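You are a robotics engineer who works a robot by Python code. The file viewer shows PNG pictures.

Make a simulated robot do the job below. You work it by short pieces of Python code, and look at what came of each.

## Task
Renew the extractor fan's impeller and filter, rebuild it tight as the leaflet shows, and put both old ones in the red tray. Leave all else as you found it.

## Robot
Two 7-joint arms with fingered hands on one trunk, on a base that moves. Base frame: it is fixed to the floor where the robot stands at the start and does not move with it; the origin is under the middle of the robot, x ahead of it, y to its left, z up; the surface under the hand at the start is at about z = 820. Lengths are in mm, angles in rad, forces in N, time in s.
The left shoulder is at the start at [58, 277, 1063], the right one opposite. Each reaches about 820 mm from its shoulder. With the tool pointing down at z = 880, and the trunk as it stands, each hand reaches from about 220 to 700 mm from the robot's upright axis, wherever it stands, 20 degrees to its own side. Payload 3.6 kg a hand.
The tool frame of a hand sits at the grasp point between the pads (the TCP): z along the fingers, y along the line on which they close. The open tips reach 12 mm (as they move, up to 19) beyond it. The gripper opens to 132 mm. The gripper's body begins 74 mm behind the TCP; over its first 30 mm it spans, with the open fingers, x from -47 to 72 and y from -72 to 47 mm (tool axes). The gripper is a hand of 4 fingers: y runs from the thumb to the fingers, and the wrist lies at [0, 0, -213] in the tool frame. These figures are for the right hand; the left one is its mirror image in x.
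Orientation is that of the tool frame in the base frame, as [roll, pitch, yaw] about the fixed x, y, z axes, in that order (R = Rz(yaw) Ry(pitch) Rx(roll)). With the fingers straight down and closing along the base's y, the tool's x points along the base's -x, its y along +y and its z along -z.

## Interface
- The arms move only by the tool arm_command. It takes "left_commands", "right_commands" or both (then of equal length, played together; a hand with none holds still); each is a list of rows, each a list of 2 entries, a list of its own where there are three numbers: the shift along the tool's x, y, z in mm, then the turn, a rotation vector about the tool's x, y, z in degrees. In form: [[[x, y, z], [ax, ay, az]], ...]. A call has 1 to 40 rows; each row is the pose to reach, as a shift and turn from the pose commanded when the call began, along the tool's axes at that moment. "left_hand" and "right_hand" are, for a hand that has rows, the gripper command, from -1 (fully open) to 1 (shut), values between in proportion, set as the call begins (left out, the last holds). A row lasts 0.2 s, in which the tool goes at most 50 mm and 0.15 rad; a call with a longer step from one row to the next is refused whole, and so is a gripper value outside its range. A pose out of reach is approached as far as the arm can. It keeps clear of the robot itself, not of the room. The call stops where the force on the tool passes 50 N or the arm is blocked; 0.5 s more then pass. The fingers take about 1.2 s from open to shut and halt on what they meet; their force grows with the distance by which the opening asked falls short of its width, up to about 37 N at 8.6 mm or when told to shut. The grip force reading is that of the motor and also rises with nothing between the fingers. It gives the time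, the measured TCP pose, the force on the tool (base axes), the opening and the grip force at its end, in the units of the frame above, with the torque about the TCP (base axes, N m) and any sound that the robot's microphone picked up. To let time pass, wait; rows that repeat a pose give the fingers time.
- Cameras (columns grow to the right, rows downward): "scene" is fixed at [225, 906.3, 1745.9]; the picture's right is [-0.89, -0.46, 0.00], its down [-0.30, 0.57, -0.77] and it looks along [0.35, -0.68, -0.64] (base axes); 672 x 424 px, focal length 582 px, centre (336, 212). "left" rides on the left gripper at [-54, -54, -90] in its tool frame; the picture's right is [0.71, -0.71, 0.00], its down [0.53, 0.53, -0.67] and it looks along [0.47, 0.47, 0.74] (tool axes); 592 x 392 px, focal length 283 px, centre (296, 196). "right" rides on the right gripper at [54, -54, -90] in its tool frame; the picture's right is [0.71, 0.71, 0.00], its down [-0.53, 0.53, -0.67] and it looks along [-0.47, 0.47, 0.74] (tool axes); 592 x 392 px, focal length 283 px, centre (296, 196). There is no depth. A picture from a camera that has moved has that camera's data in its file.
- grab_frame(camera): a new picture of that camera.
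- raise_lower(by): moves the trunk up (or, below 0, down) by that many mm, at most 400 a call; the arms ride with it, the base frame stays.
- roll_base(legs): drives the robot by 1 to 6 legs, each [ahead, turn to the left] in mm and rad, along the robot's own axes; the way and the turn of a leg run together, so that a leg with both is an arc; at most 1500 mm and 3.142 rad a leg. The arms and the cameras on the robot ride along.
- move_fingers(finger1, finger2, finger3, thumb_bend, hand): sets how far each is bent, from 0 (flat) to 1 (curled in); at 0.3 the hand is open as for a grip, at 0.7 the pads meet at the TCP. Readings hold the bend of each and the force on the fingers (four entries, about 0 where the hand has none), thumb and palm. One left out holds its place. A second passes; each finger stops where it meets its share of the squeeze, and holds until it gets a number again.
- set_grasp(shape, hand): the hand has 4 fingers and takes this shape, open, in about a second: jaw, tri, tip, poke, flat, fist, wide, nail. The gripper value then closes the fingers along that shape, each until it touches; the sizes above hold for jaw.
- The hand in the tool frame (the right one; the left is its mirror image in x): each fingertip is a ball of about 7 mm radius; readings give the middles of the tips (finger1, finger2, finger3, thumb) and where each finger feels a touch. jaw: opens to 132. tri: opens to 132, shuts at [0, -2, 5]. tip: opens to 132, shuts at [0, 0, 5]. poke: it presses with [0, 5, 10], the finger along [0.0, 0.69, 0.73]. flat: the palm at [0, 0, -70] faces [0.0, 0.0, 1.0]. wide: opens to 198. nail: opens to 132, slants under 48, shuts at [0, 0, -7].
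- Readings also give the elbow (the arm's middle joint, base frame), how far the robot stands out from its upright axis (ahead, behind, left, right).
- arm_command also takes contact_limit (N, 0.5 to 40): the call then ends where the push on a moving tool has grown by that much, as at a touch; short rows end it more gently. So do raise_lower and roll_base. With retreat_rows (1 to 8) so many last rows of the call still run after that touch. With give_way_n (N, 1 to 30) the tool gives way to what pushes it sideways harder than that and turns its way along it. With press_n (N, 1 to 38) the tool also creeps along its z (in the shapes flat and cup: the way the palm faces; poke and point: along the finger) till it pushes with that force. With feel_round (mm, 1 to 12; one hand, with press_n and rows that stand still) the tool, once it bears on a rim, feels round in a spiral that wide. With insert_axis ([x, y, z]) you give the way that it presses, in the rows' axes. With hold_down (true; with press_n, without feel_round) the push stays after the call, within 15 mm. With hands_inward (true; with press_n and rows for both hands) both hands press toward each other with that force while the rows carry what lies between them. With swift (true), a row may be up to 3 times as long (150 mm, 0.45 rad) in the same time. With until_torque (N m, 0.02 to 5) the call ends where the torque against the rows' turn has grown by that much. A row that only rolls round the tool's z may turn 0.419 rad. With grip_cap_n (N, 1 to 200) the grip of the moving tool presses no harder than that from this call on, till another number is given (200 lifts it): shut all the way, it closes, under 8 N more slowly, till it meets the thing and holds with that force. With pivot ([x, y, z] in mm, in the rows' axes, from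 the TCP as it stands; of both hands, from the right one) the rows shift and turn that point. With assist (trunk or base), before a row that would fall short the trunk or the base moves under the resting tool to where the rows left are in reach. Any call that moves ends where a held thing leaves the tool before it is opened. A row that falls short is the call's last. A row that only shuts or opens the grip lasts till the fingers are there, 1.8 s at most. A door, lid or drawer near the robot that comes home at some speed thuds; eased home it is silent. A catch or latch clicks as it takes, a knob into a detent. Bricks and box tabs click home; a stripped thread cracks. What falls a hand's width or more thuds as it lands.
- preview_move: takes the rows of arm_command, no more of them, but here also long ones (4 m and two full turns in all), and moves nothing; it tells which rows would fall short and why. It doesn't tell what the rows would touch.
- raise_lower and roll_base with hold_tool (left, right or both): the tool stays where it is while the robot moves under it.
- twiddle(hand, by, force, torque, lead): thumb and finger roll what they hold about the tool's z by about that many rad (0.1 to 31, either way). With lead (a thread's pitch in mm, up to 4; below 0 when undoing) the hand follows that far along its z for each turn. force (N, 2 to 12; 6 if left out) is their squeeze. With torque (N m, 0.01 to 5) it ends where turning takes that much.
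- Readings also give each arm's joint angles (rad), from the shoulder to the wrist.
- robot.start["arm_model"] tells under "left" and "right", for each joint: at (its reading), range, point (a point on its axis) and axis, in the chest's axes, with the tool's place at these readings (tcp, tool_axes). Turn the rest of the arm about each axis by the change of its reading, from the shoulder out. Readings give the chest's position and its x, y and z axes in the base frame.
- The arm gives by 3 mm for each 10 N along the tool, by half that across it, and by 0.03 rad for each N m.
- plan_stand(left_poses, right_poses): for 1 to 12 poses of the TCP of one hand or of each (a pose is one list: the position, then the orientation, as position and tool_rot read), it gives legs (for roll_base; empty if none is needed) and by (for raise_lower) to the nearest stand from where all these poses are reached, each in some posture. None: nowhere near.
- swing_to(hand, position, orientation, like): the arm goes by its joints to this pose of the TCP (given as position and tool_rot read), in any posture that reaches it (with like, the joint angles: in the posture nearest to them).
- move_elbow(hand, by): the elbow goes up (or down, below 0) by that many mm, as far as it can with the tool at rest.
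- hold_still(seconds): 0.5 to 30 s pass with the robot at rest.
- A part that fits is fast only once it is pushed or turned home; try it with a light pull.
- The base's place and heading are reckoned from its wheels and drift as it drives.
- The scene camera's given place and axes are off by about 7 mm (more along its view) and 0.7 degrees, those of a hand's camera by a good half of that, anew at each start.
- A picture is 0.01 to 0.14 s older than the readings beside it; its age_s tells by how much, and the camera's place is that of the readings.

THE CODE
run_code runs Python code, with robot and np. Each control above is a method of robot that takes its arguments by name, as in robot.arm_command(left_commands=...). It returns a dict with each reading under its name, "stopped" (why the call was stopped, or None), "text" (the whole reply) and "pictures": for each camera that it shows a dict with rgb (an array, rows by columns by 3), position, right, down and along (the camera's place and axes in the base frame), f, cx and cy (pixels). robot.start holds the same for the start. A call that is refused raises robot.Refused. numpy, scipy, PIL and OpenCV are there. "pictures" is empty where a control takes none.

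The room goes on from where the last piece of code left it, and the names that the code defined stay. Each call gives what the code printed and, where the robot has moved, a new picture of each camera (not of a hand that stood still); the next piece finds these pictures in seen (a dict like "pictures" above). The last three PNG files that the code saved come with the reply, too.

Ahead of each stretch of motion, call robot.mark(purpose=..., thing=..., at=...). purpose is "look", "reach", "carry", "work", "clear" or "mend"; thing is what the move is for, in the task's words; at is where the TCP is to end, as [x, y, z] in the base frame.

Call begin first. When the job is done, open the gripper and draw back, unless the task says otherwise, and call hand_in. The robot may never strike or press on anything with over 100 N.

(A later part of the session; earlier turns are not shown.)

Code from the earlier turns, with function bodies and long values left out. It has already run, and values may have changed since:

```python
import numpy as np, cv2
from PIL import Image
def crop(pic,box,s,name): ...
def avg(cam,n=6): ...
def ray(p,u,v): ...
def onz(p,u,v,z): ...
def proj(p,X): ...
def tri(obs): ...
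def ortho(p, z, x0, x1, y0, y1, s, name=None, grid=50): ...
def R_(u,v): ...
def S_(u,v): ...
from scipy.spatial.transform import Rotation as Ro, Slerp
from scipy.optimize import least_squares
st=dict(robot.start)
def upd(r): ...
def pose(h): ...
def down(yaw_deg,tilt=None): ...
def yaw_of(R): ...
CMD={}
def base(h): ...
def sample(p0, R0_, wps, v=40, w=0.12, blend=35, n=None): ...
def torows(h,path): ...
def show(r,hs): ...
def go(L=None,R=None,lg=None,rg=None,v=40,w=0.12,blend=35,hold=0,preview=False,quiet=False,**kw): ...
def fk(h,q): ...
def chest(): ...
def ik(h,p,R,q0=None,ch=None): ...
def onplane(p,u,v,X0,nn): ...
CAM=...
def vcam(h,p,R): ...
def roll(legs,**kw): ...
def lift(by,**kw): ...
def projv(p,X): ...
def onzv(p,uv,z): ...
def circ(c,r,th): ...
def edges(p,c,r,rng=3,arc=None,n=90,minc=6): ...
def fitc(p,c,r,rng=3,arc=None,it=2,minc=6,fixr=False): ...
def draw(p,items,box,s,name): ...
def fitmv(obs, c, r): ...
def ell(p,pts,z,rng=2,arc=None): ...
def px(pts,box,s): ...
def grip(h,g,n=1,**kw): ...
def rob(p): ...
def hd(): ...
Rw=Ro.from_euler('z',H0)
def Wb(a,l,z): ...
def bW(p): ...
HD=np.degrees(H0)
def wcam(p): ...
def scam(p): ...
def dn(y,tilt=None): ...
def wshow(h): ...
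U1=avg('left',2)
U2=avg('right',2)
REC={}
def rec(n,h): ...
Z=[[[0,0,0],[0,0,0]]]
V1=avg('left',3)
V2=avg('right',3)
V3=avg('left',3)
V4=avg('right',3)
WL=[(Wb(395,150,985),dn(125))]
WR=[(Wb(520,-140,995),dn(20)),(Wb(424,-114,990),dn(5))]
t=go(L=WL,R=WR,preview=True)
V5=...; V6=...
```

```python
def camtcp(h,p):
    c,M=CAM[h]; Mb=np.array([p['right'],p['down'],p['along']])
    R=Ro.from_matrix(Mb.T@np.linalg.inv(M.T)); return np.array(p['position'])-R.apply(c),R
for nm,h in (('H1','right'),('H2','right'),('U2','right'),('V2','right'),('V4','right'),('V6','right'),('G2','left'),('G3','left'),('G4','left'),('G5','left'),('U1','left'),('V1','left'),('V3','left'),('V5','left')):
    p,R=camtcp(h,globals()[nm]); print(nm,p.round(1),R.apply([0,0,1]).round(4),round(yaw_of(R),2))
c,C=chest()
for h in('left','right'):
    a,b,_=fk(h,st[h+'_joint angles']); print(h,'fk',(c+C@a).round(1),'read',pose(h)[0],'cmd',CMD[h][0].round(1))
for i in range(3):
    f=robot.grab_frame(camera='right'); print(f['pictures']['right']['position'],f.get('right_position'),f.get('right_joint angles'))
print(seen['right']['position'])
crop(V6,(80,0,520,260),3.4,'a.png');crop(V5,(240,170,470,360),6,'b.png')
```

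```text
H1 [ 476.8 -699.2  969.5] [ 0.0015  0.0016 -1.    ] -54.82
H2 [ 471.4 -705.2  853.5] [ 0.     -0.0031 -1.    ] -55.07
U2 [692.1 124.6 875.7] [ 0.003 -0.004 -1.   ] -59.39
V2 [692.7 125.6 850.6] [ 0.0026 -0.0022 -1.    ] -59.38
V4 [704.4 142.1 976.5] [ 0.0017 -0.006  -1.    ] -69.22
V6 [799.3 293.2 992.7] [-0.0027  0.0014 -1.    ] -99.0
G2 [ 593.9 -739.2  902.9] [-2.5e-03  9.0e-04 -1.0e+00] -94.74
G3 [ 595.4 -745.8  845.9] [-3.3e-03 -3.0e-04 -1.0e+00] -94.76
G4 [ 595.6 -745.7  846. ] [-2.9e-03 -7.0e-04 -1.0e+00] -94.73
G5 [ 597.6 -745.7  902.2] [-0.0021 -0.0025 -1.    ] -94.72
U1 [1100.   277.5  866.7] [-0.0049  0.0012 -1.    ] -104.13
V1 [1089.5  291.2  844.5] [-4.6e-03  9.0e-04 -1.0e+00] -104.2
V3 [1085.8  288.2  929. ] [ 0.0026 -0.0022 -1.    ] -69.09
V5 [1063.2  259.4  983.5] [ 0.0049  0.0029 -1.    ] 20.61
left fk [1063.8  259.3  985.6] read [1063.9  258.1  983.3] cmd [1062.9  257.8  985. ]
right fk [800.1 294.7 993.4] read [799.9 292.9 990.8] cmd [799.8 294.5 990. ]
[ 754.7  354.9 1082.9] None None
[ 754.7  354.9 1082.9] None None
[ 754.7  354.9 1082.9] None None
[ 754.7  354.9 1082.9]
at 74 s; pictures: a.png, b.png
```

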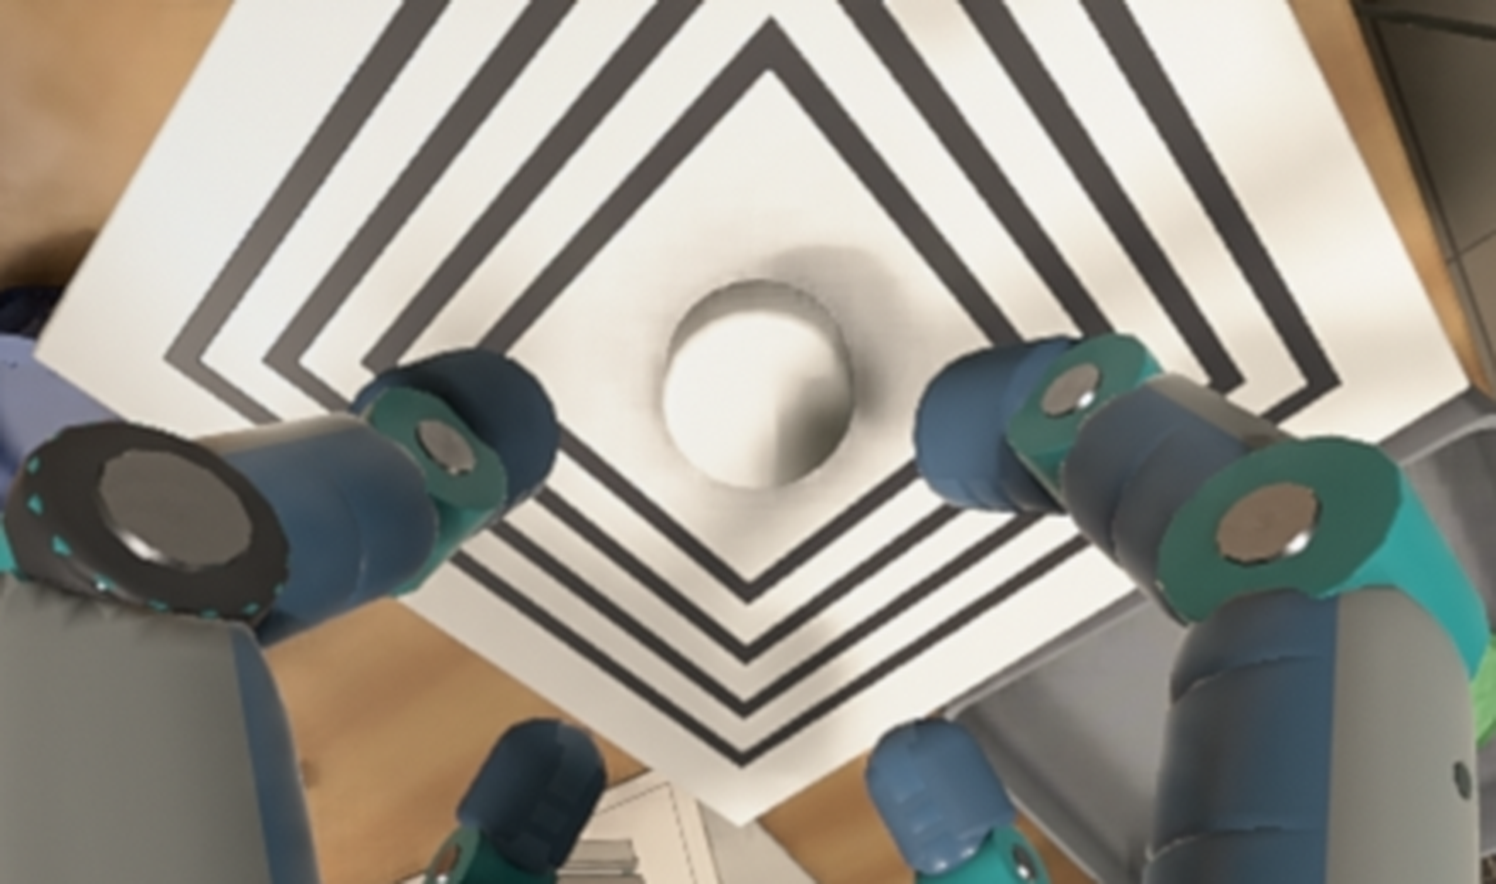

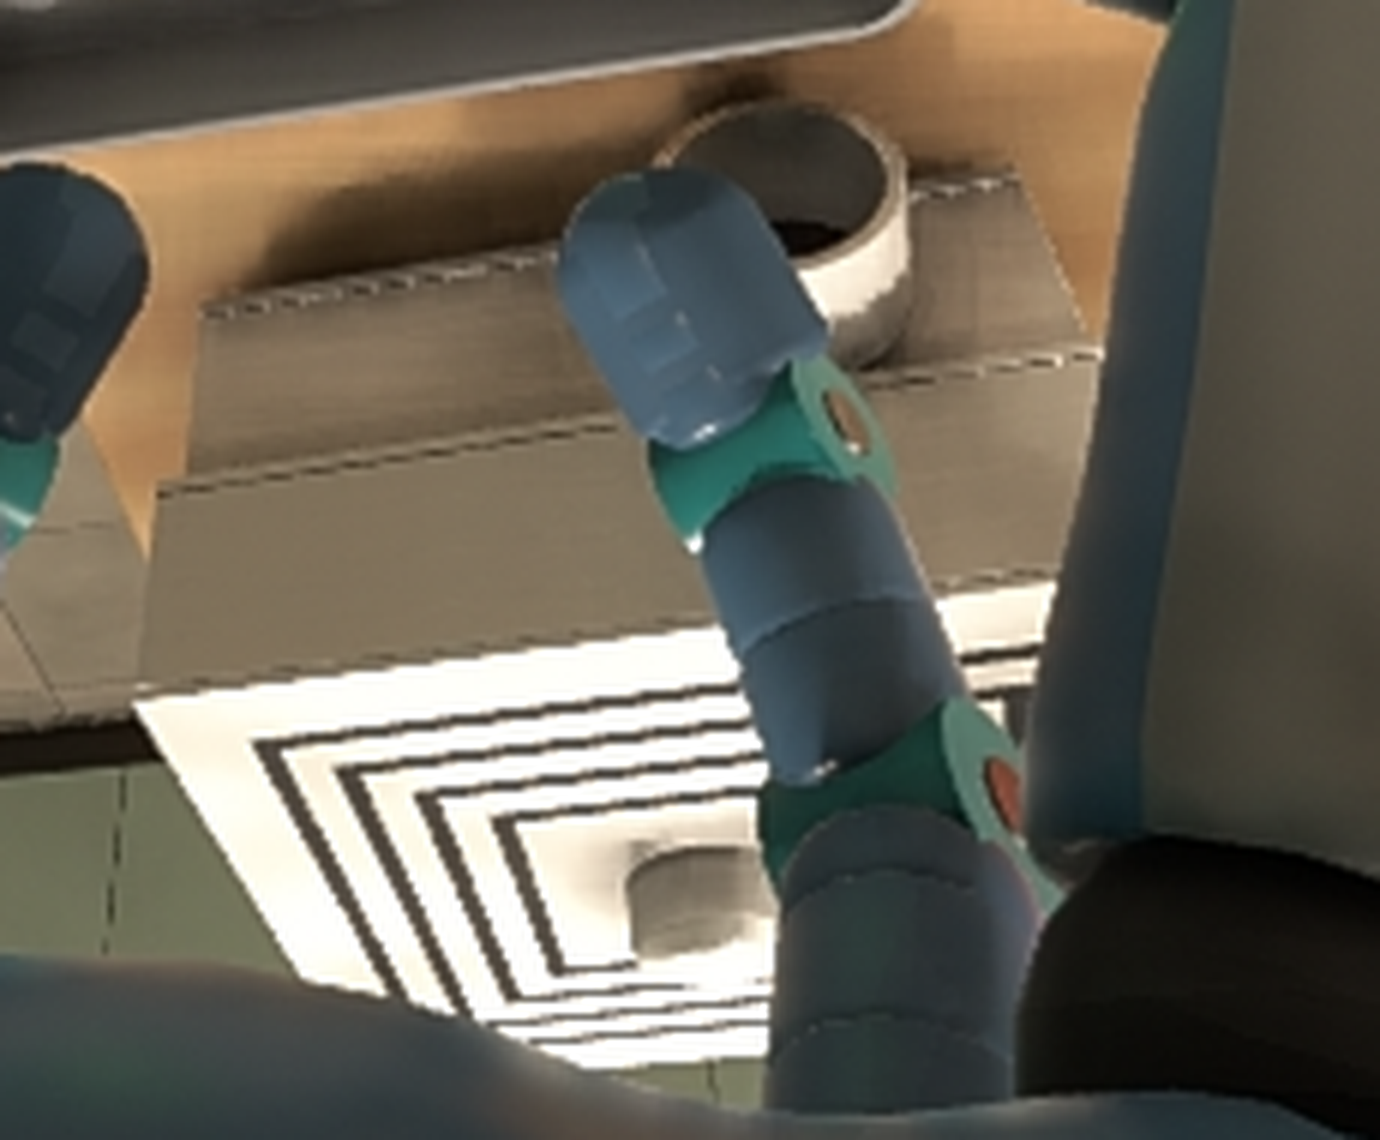

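```python
Image.fromarray(np.vstack([np.hstack([V2['rgb'],V4['rgb']]),np.hstack([V1['rgb'],V3['rgb']])])).resize((1776,1176),Image.LANCZOS).save('a.png')
```

```text
at 74 s; pictures: a.png
```

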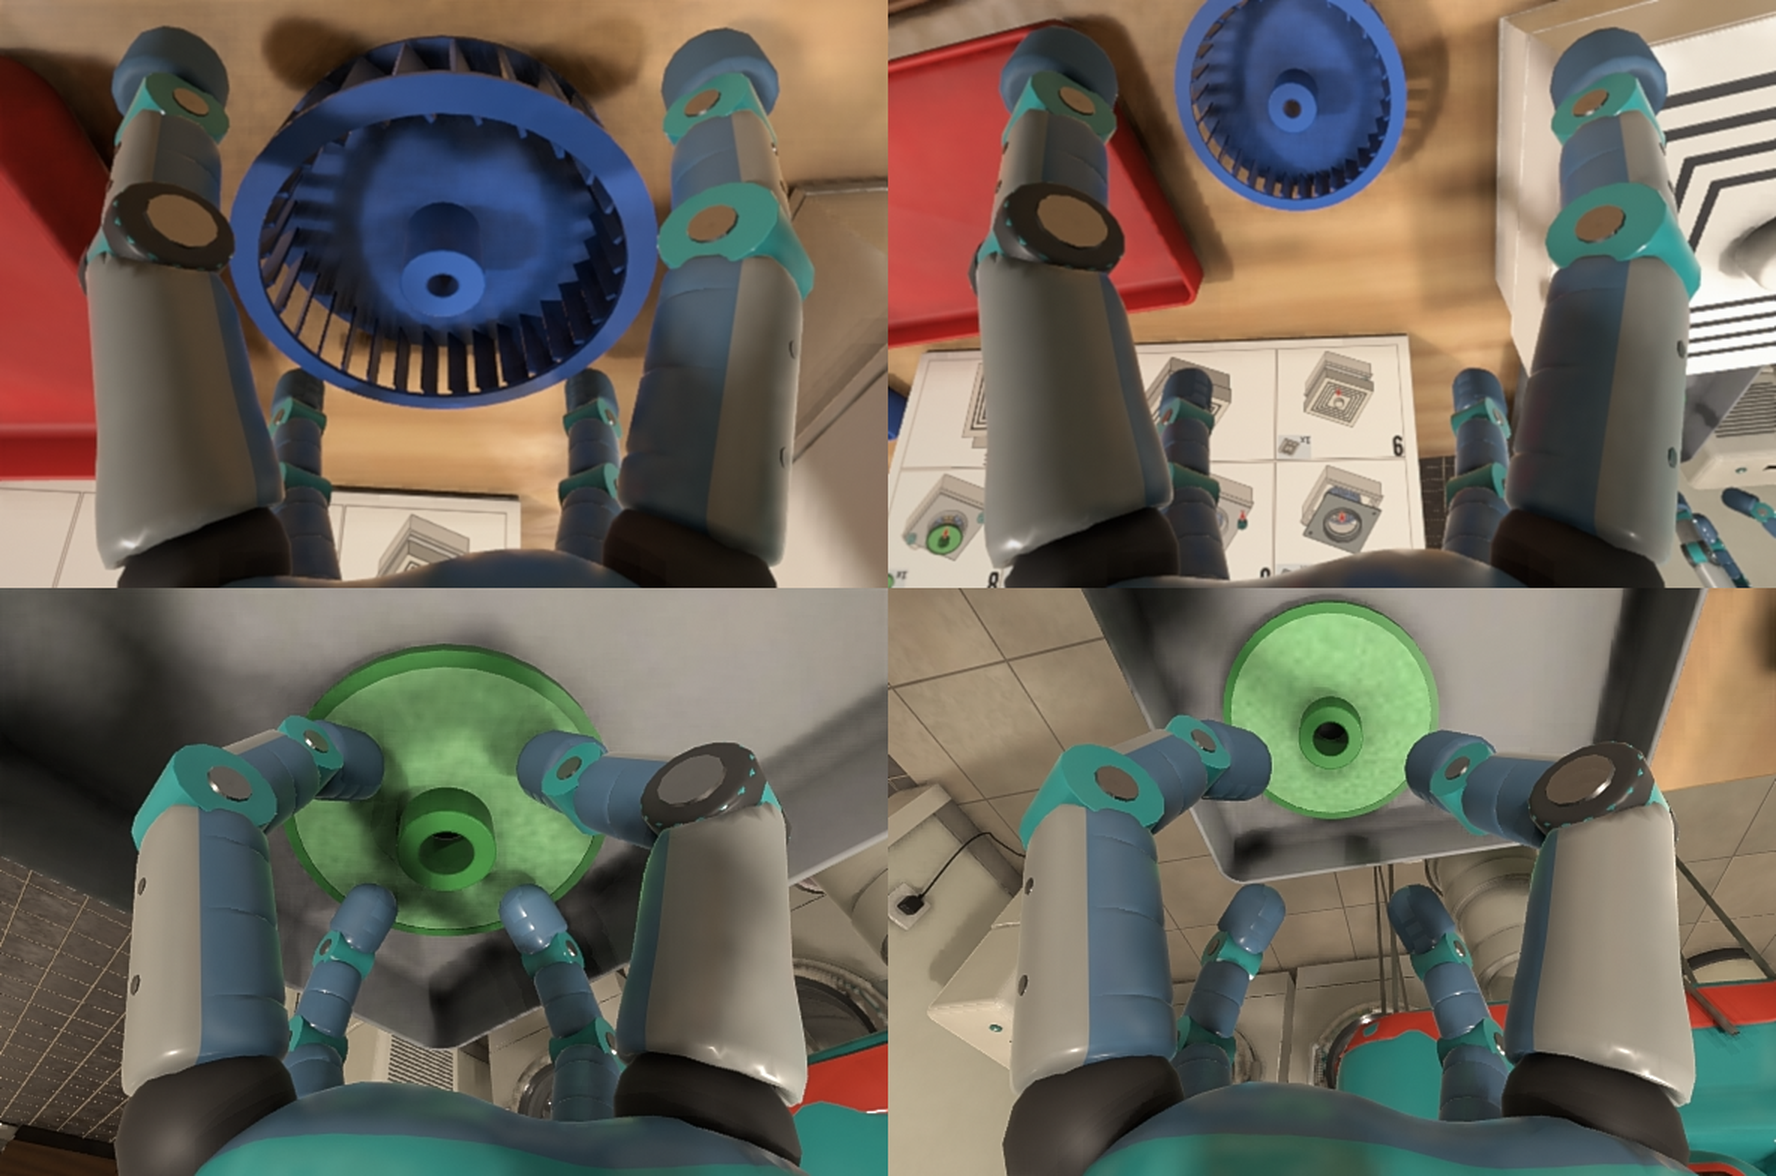

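```python
MNT={'left':np.zeros(6),'right':np.zeros(6)}
def toolof(h,p,read=None):
    a,R=camtcp(h,p)
    if read is not None: a=(a+np.array(read))/2
    return a,R
def camof(h,a,R,m=None,rgb=None):
    m=MNT[h] if m is None else m
    c,M=CAM[h]; U,_,Vt=np.linalg.svd(M); M=U@Vt; Rm=R*Ro.from_rotvec(np.radians(m[3:]))
    return dict(position=a+R.apply(c+m[:3]),right=Rm.apply(M[0]),down=Rm.apply(M[1]),along=Rm.apply(M[2]),f=282.8,cx=296.,cy=196.,rgb=rgb,tcp=a,R=R,h=h)
VW={}
for nm,h,rd in (('H1','right',(477.1,-698.4,967.3)),('H2','right',(471.5,-704.3,852.6)),('V2','right',(693.5,126.3,851.0)),('V4','right',(706.1,141.3,975.0)),('V6','right',(799.9,292.9,990.8)),
  ('G1','left',(310.2,-808.7,1047.8)),('G2','left',(592.6,-740.3,903.4)),('G3','left',(594.7,-746,847.8)),('V1','left',(1088.9,289.9,845.5)),('V3','left',(1084.7,287.3,931.1)),('V5','left',(1063.9,258.1,983.3))):
    VW[nm]=(h,*toolof(h,globals()[nm],rd))
OB=[]
def addc(nm,obj,pts,z,rng=2):
    c,r,E,m=ell(globals()[nm],np.array(pts,float),z,rng=rng); OB.append((nm,'c',obj,E[::2])); print(nm,obj,c.round(1),round(r,1),round(m,2),len(E))
addc('H1',('i1','zr1',None,'rr'),px([(344,300),(1070,300),(715,672)],(130,0),4.5),860)
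addc('H1',('i1','zr1','dh','rh'),px([(635,352),(785,352),(710,277),(710,432)],(130,0),4.5),857)
addc('H2',('i1','zr1',None,'rr'),px([(383,410),(1101,410),(742,127),(742,688)],(0,0),2.5),860)
addc('H2',('i1','zr1','dh','rh'),px([(670,478),(813,478),(742,425),(742,535)],(0,0),2.5),857)
addc('H1',('f0','zf1',None,'rb'),px([(688,970),(750,970),(719,950),(719,990)],(130,0),4.5),843)
addc('H2',('f0','zf1',None,'rb'),px([(717,812),(762,812),(740,803),(740,821)],(0,0),2.5),843,1.5)
addc('V2',('i2','zr2',None,'rr'),px([(230,235),(657,235),(443,70),(443,408)],(0,0),1.5),858)
addc('V2',('i2','zr2','dh','rh'),px([(400,283),(485,283),(442,250),(442,316)],(0,0),1.5),855)
addc('V4',('i2','zr2',None,'rr'),px([(1175-888,95),(1407-888,95),(1292-888,210)],(0,0),1.5),858)
addc('V4',('i2','zr2','dh','rh'),px([(1268-888,108),(1316-888,108),(1292-888,83),(1292-888,133)],(0,0),1.5),855)
addc('G1',('f1','zf1',None,'rk'),px([(388,520),(590,545),(490,605),(480,468)],(190,190),12),843,1.2)
addc('G1',('f1','zf1','dp','rp'),px([(165,415),(830,490),(450,235),(540,675)],(190,190),12),829,1.2)
addc('G2',('f1','zf1',None,'rk'),px([(660,280),(779,280),(719,222),(719,337)],(0,0),2.5),843)
addc('G2',('f1','zf1','dp','rp'),px([(531,200),(908,200),(720,41),(720,412)],(0,0),2.5),829)
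addc('G3',('f1','zf1',None,'rk'),px([(288,350),(481,350),(385,272),(385,424)],(170,60),3),843)
addc('V1',('f2','zf2',None,'rk'),px([(398,850-588),(496,850-588),(447,812-588),(447,890-588)],(0,0),1.5),842)
addc('V1',('f2','zf2','dp','rp'),px([(447,668-588),(447,929-588),(297,835-588),(594,840-588)],(0,0),1.5),828)
addc('V3',('f2','zf2',None,'rk'),px([(1299-888,738-588),(1362-888,738-588),(1330-888,707-588),(1330-888,770-588)],(0,0),1.5),842)
addc('V3',('f2','zf2','dp','rp'),px([(1231-888,715-588),(1431-888,715-588),(1331-888,612-588),(1331-888,813-588)],(0,0),1.5),828)
addc('V5',('f2','zf2',None,'rk'),[(228.5,50),(265,50),(246.5,31),(246.5,69.5)],842)
addc('V5',('f2','zf2','dp','rp'),[(190,40),(306,40),(248,103.5)],828)
for sg,lst in (((1,-1),[(1,163,356),(2,262,360),(3,361,363),(0,34,352)]),((-1,1),[(1,1340,383),(2,1246,381),(0,1470,388)]),((1,1),[(1,742,768),(2,745,719),(3,746,664),(4,749,604),(0,742,827)]),((-1,-1),[(4,770,17)])):
    for k,u,v in lst: OB.append(('V6','p',(sg,k),px([(u,v)],(80,0),3.4)[0]))
for sg,lst in (((-1,1),[(1,253,740),(2,335,768),(3,415,792),(4,495,817),(0,135,700)]),((-1,-1),[(4,555,977),(3,510,1003)])):
    for k,u,v in lst: OB.append(('V5','p',(sg,k),px([(u,v)],(240,170),6)[0]))
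P0=dict(i1=[472,-704],i2=[693,126],f0=[620,-731],f1=[595,-746],f2=[1089,290],zr1=[860],zr2=[858],zf1=[843],zf2=[842],dh=[-3],dp=[-14],rr=[55],rh=[11.6],rb=[7.3],rk=[14],rp=[45],cov=[797,292,920,np.radians(HD+5)],hs=[89,73,61,49,37],left=[0]*6,right=[0]*6)
for v in VW: P0['d'+v]=[0]*6
def pack(P): return np.concatenate([np.array(P[k],float) for k in P])
def unpack(x,P0):
    o={};i=0
    for k in P0: o[k]=x[i:i+len(P0[k])]; i+=len(P0[k])
    return o
def res(x,verbose=False):
    P=unpack(x,P0);o=[];C={}
    for v,(h,a,R) in VW.items():
        d=P['d'+v]; C[v]=camof(h,a+d[:3],Ro.from_rotvec(np.radians(d[3:]))*R,P[h]); o+=[d[:3]/.7,d[3:]/.12]
    for h in('left','right'): o+=[P[h][:3]/2.5,P[h][3:]/.3]
    for v,k,obj,E in OB:
        if k=='c':
            z=P[obj[1]][0]+(P[obj[2]][0] if obj[2] else 0); X=onzv(C[v],E,z); sc=np.linalg.norm(X[0]-C[v]['position'])/283
            e=(np.hypot(*(X[:,:2]-P[obj[0]]).T)-P[obj[3]][0])/sc/.6
        else:
            cv=P['cov']; X=Ro.from_euler('z',cv[3]).apply([obj[0][0]*P['hs'][obj[1]],obj[0][1]*P['hs'][obj[1]],0])+cv[:3]; e=(proj(C[v],X)-E)/.5
        o.append(e)
        if verbose: print(v,obj,np.median(abs(e)).round(2))
    o+=[(P['i2']-C['V2']['tcp'][:2])/.5,(P['f2']-C['V1']['tcp'][:2])/.5,(P['zr1']-P['zr2']-3)/1.5]
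    return np.concatenate(o)
s=least_squares(res,pack(P0),loss='soft_l1',max_nfev=40);PB=unpack(s.x,P0)
sd=unpack(np.sqrt(np.diag(np.linalg.inv(s.jac.T@s.jac))),P0)
for k in PB: print(k,PB[k].round(2),sd[k].round(2))
print('cover W',bW(PB['cov'][:3]),np.degrees(PB['cov'][3])-HD)
```

```text
H1 ('i1', 'zr1', None, 'rr') [ 471.9 -704.2  860. ] 55.2 0.05 73
H1 ('i1', 'zr1', 'dh', 'rh') [ 471.4 -704.   857. ] 11.5 0.08 90
H2 ('i1', 'zr1', None, 'rr') [ 472.1 -705.3  860. ] 54.9 0.17 90
H2 ('i1', 'zr1', 'dh', 'rh') [ 471.7 -705.1  857. ] 11.9 0.13 88
H1 ('f0', 'zf1', None, 'rb') [ 621.6 -731.   843. ] 7.4 0.07 90
H2 ('f0', 'zf1', None, 'rb') [ 624.7 -732.7  843. ] 7.3 0.17 90
V2 ('i2', 'zr2', None, 'rr') [691.  125.9 858. ] 53.5 0.16 88
V2 ('i2', 'zr2', 'dh', 'rh') [690.5 125.7 855. ] 11.6 0.11 83
V4 ('i2', 'zr2', None, 'rr') [691.5 126.3 858. ] 54.3 0.07 71
V4 ('i2', 'zr2', 'dh', 'rh') [691.2 126.5 855. ] 11.5 0.08 90
G1 ('f1', 'zf1', None, 'rk') [ 596.1 -740.3  843. ] 13.9 0.24 90
G1 ('f1', 'zf1', 'dp', 'rp') [ 597.9 -739.8  829. ] 44.9 0.25 90
G2 ('f1', 'zf1', None, 'rk') [ 593.8 -745.3  843. ] 13.9 0.08 90
G2 ('f1', 'zf1', 'dp', 'rp') [ 594.2 -745.   829. ] 45.1 0.06 77
G3 ('f1', 'zf1', None, 'rk') [ 592.7 -747.   843. ] 13.7 0.11 86
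V1 ('f2', 'zf2', None, 'rk') [1086.1  290.   842. ] 13.9 0.12 89
V1 ('f2', 'zf2', 'dp', 'rp') [1087.1  290.8  828. ] 45.3 0.07 66
V3 ('f2', 'zf2', None, 'rk') [1086.7  288.4  842. ] 13.9 0.14 90
V3 ('f2', 'zf2', 'dp', 'rp') [1086.9  288.7  828. ] 45.0 0.06 74
V5 ('f2', 'zf2', None, 'rk') [1092.5  287.6  842. ] 13.3 0.1 90
V5 ('f2', 'zf2', 'dp', 'rp') [1092.1  288.   828. ] 44.8 0.1 61
i1 [ 471.64 -703.59] [0.82 0.88]
i2 [692.86 126.15] [0.74 0.74]
f0 [ 617.94 -730.07] [1.45 1.13]
f1 [ 596.41 -744.5 ] [0.66 0.76]
f2 [1089.11  290.1 ] [0.55 0.53]
zr1 [859.76] [1.92]
zr2 [855.86] [2.]
zf1 [844.84] [1.95]
zf2 [843.38] [1.99]
dh [-3.54] [0.11]
dp [-12.43] [0.16]
rr [54.66] [0.34]
rh [11.78] [0.08]
rb [7.16] [0.08]
rk [13.76] [0.07]
rp [44.35] [0.2]
cov [801.69 298.28 921.92  -1.75] [0.86 0.92 1.97 0.  ]
hs [88.75 72.68 60.76 48.68 36.49] [0.52 0.45 0.38 0.35 0.26]
left [ 2.27  3.09 -0.17 -0.14 -0.12  0.1 ] [0.57 0.57 1.88 0.14 0.13 0.21]
right [0.32 0.69 0.2  0.1  0.06 0.08] [0.69 0.67 1.88 0.11 0.12 0.25]
dH1 [ 0.42 -0.52 -0.36 -0.    0.02 -0.03] [0.65 0.71 0.69 0.12 0.12 0.1 ]
dH2 [-0.42  0.52  0.2   0.2  -0.    0.03] [0.65 0.71 0.58 0.17 0.1  0.1 ]
dV2 [-0.16  0.01 -0.24 -0.08  0.01  0.  ] [0.55 0.53 0.64 0.12 0.1  0.12]
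dV4 [ 0.16 -0.01  0.48  0.   -0.01  0.  ] [0.55 0.53 0.74 0.11 0.11 0.12]
dV6 [ 0.12  0.41 -0.05 -0.03  0.04 -0.02] [0.71 0.78 0.68 0.11 0.12 0.12]
dG1 [-0.28 -2.56 -0.6  -0.08  0.16 -0.14] [0.74 1.73 0.96 0.15 0.17 0.22]
dG2 [ 0.14  0.21 -0.2   0.1  -0.02  0.  ] [0.52 0.62 0.66 0.15 0.11 0.12]
dG3 [ 0.12  0.64  1.28 -0.02 -0.02  0.  ] [0.52 0.65 0.76 0.12 0.12 0.12]
dV1 [-0.15 -0.17  0.16 -0.07  0.05 -0.  ] [0.55 0.53 0.63 0.13 0.12 0.12]
dV3 [ 0.42 -0.26 -1.05  0.03 -0.   -0.  ] [0.53 0.5  0.67 0.12 0.11 0.12]
dV5 [-0.38  0.06  0.64  0.06  0.08  0.1 ] [0.67 0.59 0.72 0.13 0.13 0.16]
cover W [ 419.87689891 -113.12815313  921.91822752] 3.876627126619013
at 74 s; pictures: none, as the robot has not moved
```

```python
MNT['left']=PB['left'].copy();MNT['right']=PB['right'].copy()
def meas(h,pic=None):
    p,R=pose(h); pic=pic or robot.grab_frame(camera=h)['pictures'][h]
    a,Q2=camtcp(h,pic); return (p+a)/2, Ro.concatenate([R,Q2]).mean()
def look(h,n=4):
    p=avg(h,n); a,R=meas(h,p); c=camof(h,bW(a),Rw.inv()*R,rgb=p['rgb']); return c
def wshow(h):
    p,R=meas(h); print(h,'W',bW(p).round(1),'yawW %.1f'%((yaw_of(R)-HD+180)%360-180),'F',Rw.inv().apply(st[h+'_contact_force']).round(1))
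def sync(h,k=0.5):
    p,R=meas(h)
    CMD[h]=(p,R) if CMD.get(h) is None else (CMD[h][0]+k*(p-CMD[h][0]),Ro.concatenate([CMD[h][1],R]).mean(weights=[1-k*.6,k*.6]))
def base(h):
    if CMD.get(h) is None: sync(h)
    return CMD[h]
def rec(n,h):
    p,R=meas(h); REC[n]=(bW(p),(yaw_of(R)-HD+180)%360-180,h); print(n,REC[n])
def mk(pur,thing,w): robot.mark(purpose=pur,thing=thing,at=[round(float(x),1) for x in Wb(*w)])
def P_(a,l,z,y,tilt=None): return (Wb(a,l,z),dn(y,tilt))
def pair(A,B,box,s,name):
    Image.fromarray(np.hstack([A['rgb'][box[1]:box[3],box[0]:box[2]],B['rgb'][box[1]:box[3],box[0]:box[2]]])).resize((int(2*s*(box[2]-box[0])),int(s*(box[3]-box[1]))),Image.LANCZOS).save(name)
sync('right');sync('left')
mk('reach','cover',(419.9,-113.1,936))
go(R=[P_(419.9,-113.1,965,3.9),P_(419.9,-113.1,936,3.9)],v=15,blend=12);wshow('right')
C1=look('right');CL1=look('left')
grip('right',1,grip_cap_n=25); rec('cover_on','right')
C2=look('right')
pair(C1,C2,(170,60,430,320),3,'a.png')
```

```text
stopped: None t 76.0
right [802.2 298.8 936. ] yaw -100.2 z [ 0.001 -0.001 -1.   ] F [-0.1, 0.0, 0.9] T [-0.05, 0.02, 0.01] w 59.9 gf 0.0 ff [0.0, 0.0, 0.0, 0.1, 0.0, 0.0] q [ 1.67  0.83 -1.18  1.86  1.77 -1.65 -0.24]
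  | right joints allow a turn about the tool's z of: [3.316, -2.793]
right W [ 420.1 -112.7  936.1] yawW 4.0 F [ 0.  -0.1  0.9]
stopped: None t 77.9
right [802.4 298.6 935.7] yaw -100.2 z [ 0.001 -0.001 -1.   ] F [1.1, -0.7, 1.1] T [0.01, -0.03, -0.01] w 28.3 gf 17.3 ff [15.4, 16.4, 15.2, 0.0, 16.1, 0.0] q [ 1.67  0.83 -1.18  1.86  1.77 -1.65 -0.24]
  | right joints allow a turn about the tool's z of: [3.316, -2.793]
[[18.8, -0.4, 4.5], [0.1, 16.7, 4.7], [-19.3, 0.5, 4.7], [0.5, -21.2, 5.3]]
cover_on (array([ 420.24118942, -112.38615094,  935.79673698]), np.float64(4.011736736409063), 'right')
at 78 s; pictures: scene, right, a.png
```

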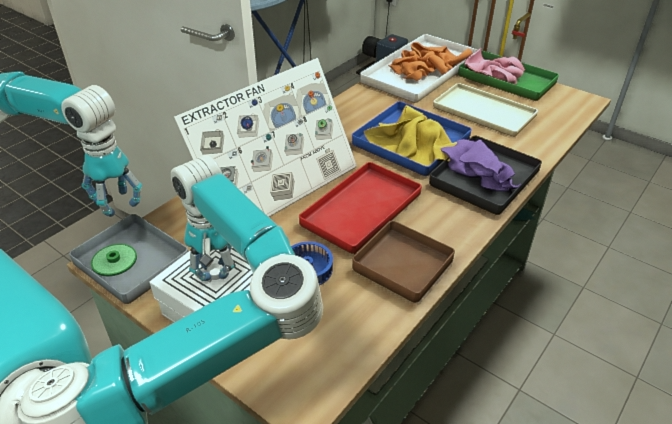

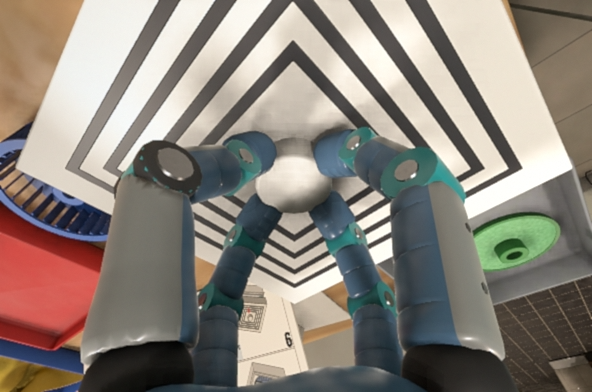

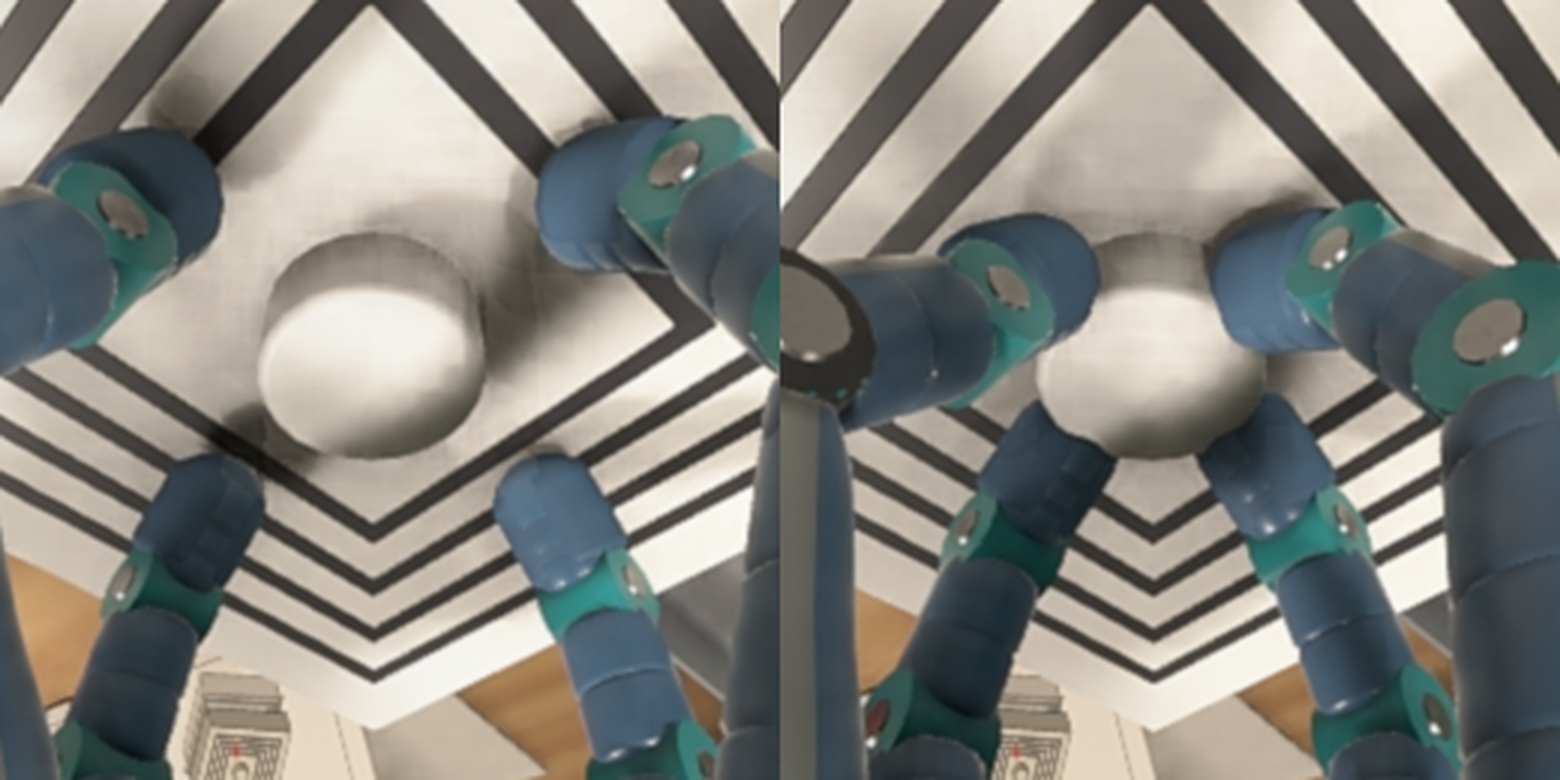

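```python
mk('work','cover',(419.9,-113.1,947))
go(R=[P_(419.9,-113.1,947,3.9)],v=3,contact_limit=22);wshow('right');print(st['right_fingertips'])
C3=look('right');CL2=look('left')
pair(CL1,CL2,(240,170,470,360),3.3,'a.png')
```

```text
stopped: None t 79.6
right [801.  298.8 946.9] yaw -100.2 z [ 0.001 -0.001 -1.   ] F [0.5, 0.1, -1.9] T [-0.02, 0.0, 0.03] w 28.4 gf 25.0 ff [23.0, 22.4, 20.5, 0.1, 24.3, 0.0] q [ 1.69  0.84 -1.17  1.85  1.79 -1.67 -0.24]
  | right joints allow a turn about the tool's z of: [3.316, -2.793]
  | heard: pop
right W [ 420.3 -114.1  948.1] yawW 4.0 F [-0.2  0.5 -1.9]
[[18.8, -0.4, 4.5], [0.1, 16.7, 4.7], [-18.6, 0.5, 4.0], [-0.4, -21.6, 4.8]]
at 80 s; pictures: scene, right, a.png
```

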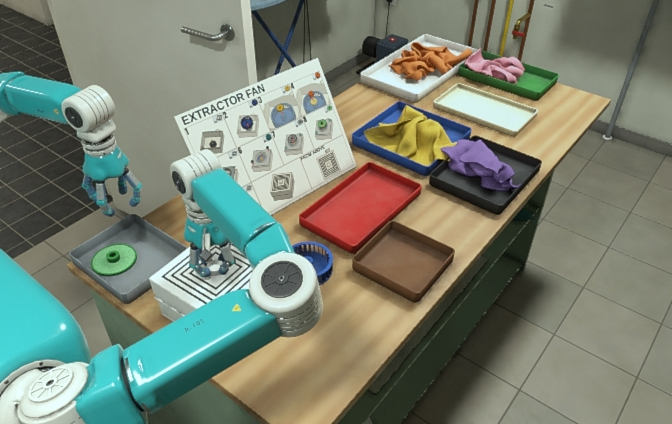

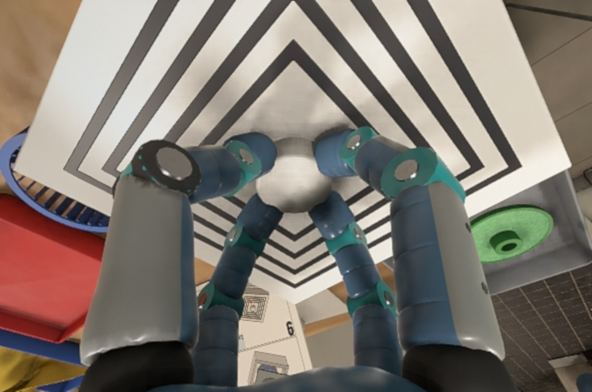

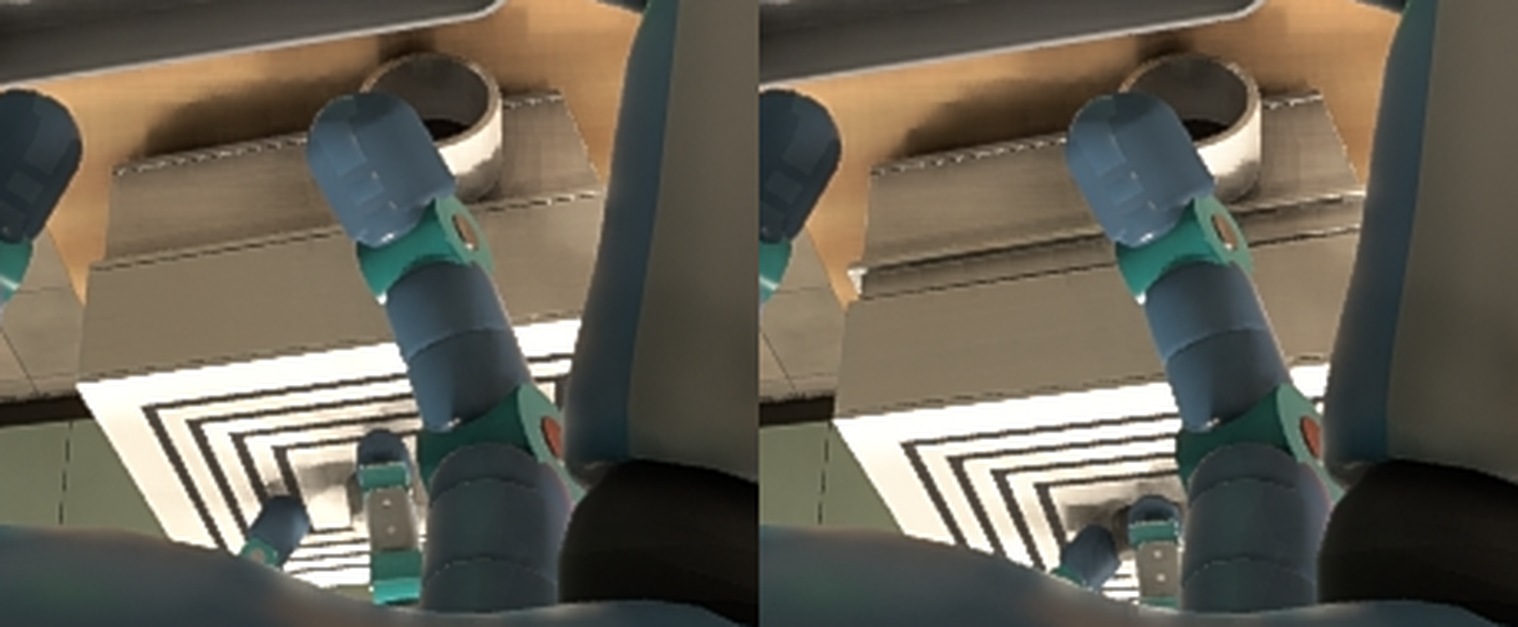

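```python
W=[P_(419.9,-113.1,1003,3.9),P_(403,-335,1000,2),P_(403,-335,895,2)]
t=go(R=W,preview=True)
if 'every row' in t:
    mk('carry','cover',(403,-335,881))
    go(R=[P_(419.9,-113.1,975,3.9)]+W,v=30,blend=22)
    go(R=[P_(403,-335,872,2)],v=5,contact_limit=4);wshow('right')
    CL3=look('left')
    crop(CL3,(240,170,470,360),6,'a.png')
```

```text
every row is in reach
right fingertips at the last pose, as now bent (base frame): [[595.0, 388.0, 889.0], [607.0, 366.0, 889.0], [587.0, 352.0, 890.0], [570.0, 374.0, 890.0]]
stopped: None t 83.1
right [589.2 372.6 894.3] yaw -102.2 z [ 0.001 -0.004 -1.   ] F [-0.2, -0.5, -1.7] T [-0.03, 0.03, 0.01] w 28.4 gf 24.9 ff [22.5, 22.2, 20.4, 0.0, 24.6, 0.0] q [ 1.32  1.48 -1.09  2.09  1.73 -1.54 -0.68]
  | right joints allow a turn about the tool's z of: [3.665, -2.269]
stopped: stopped in row 6 (right hand): the force on the tool changed by as much as was asked; the commanded pose now lies on the row's line, as far along as the tool got t 84.8
right [591.1 370.  878.4] yaw -102.2 z [ 0.001 -0.004 -1.   ] F [-0.6, -0.9, 0.7] T [0.03, -0.02, -0.01] w 29.2 gf 24.5 ff [23.3, 22.8, 21.2, 0.0, 24.7, 0.0] q [ 1.29  1.46 -1.1   2.09  1.7  -1.52 -0.68]
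  | right joints allow a turn about the tool's z of: [3.665, -2.269]
  | stopped in row 6 (right hand): the force on the tool changed by as much as was asked; the commanded pose now lies on the row's line, as far along as the tool got
right W [ 402.1 -335.9  878.9] yawW 2.0 F [ 1.  -0.4  0.7]
at 85 s; pictures: scene, right, a.png
```

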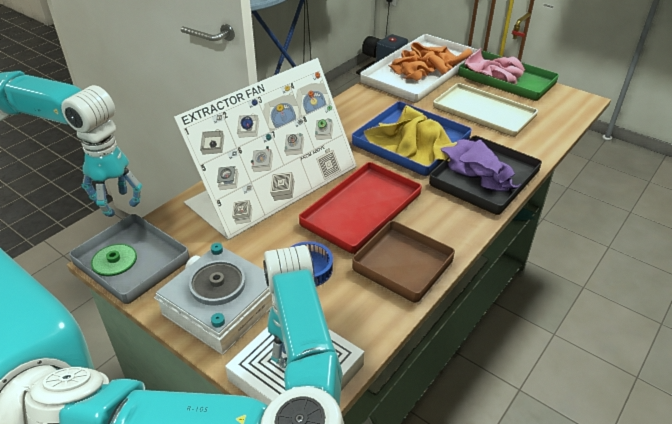

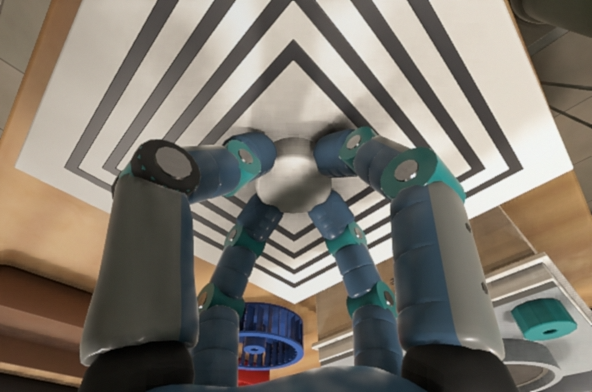

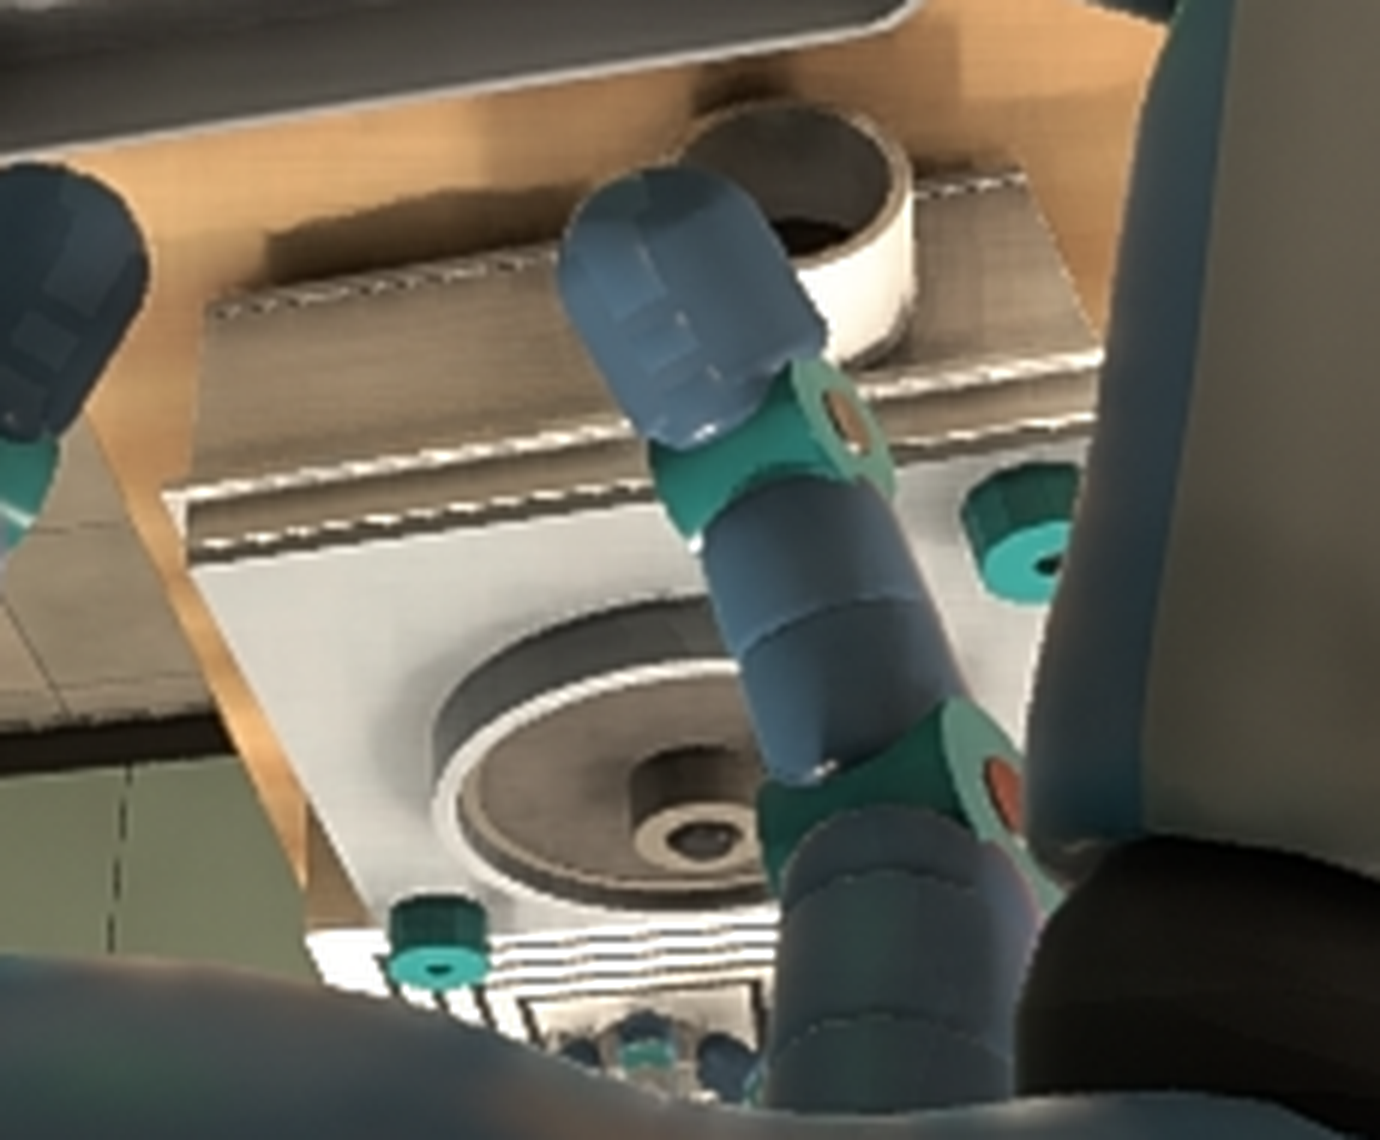

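```python
rec('cover_off','right'); C4=look('right')
mk('clear','cover',(390,-325,965))
grip('right',0.2)
C5=look('right')
go(R=[P_(402.5,-335.5,915,2),P_(395,-330,975,15)],v=30,quiet=True)
S6=avg('scene',4);C6=look('right')
WL=[P_(419,-60,985,110),P_(420,-113.5,968,105)]
t=go(L=WL,preview=True)
if 'every row' in t:
    mk('reach','old filter',(420,-113.5,968))
    go(L=WL);wshow('left');sync('left')
    F1=look('left')
    crop(F1,(0,0,592,392),2.5,'a.png');crop(S6,(145,232,285,360),8,'b.png')
```

```text
cover_off (array([ 402.08743137, -335.89692365,  878.90152882]), np.float64(1.9503046871404877), 'right')
stopped: None t 86.0
right [591.1 370.2 878.2] yaw -102.2 z [ 0.001 -0.004 -1.   ] F [0.7, 0.6, -0.2] T [0.02, -0.01, 0.02] w 53.0 gf 0.0 ff [0.0, 0.1, 0.0, 0.1, 0.0, 0.0] q [ 1.29  1.46 -1.11  2.09  1.7  -1.52 -0.68]
  | right joints allow a turn about the tool's z of: [3.665, -2.269]
[[32.6, 0.0, 4.0], [0.1, 32.5, 4.7], [-33.1, 0.0, 4.4], [-0.3, -33.4, 5.2]]
every row is in reach
left fingertips at the last pose, as now bent (base frame): [[835.0, 300.0, 962.0], [802.0, 332.0, 962.0], [769.0, 299.0, 962.0], [802.0, 266.0, 962.0]]
stopped: None t 89.7
left [802.2 299.5 967.1] yaw 0.7 z [ 0.005 -0.002 -1.   ] F [0.7, 0.2, -1.0] T [-0.04, 0.0, 0.01] w 52.8 gf 0.0 ff [0.0, 0.0, 0.0, 0.1, 0.1, 0.0] q [ 1.98  0.12 -1.25  1.08 -1.33  1.66  1.64]
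  | left joints allow a turn about the tool's z of: [4.538, -1.396]
left W [ 417.8 -113.   966.9] yawW 104.9 F [-0.4  0.6 -1. ]
at 90 s; pictures: scene, right, left, a.png, b.png
```

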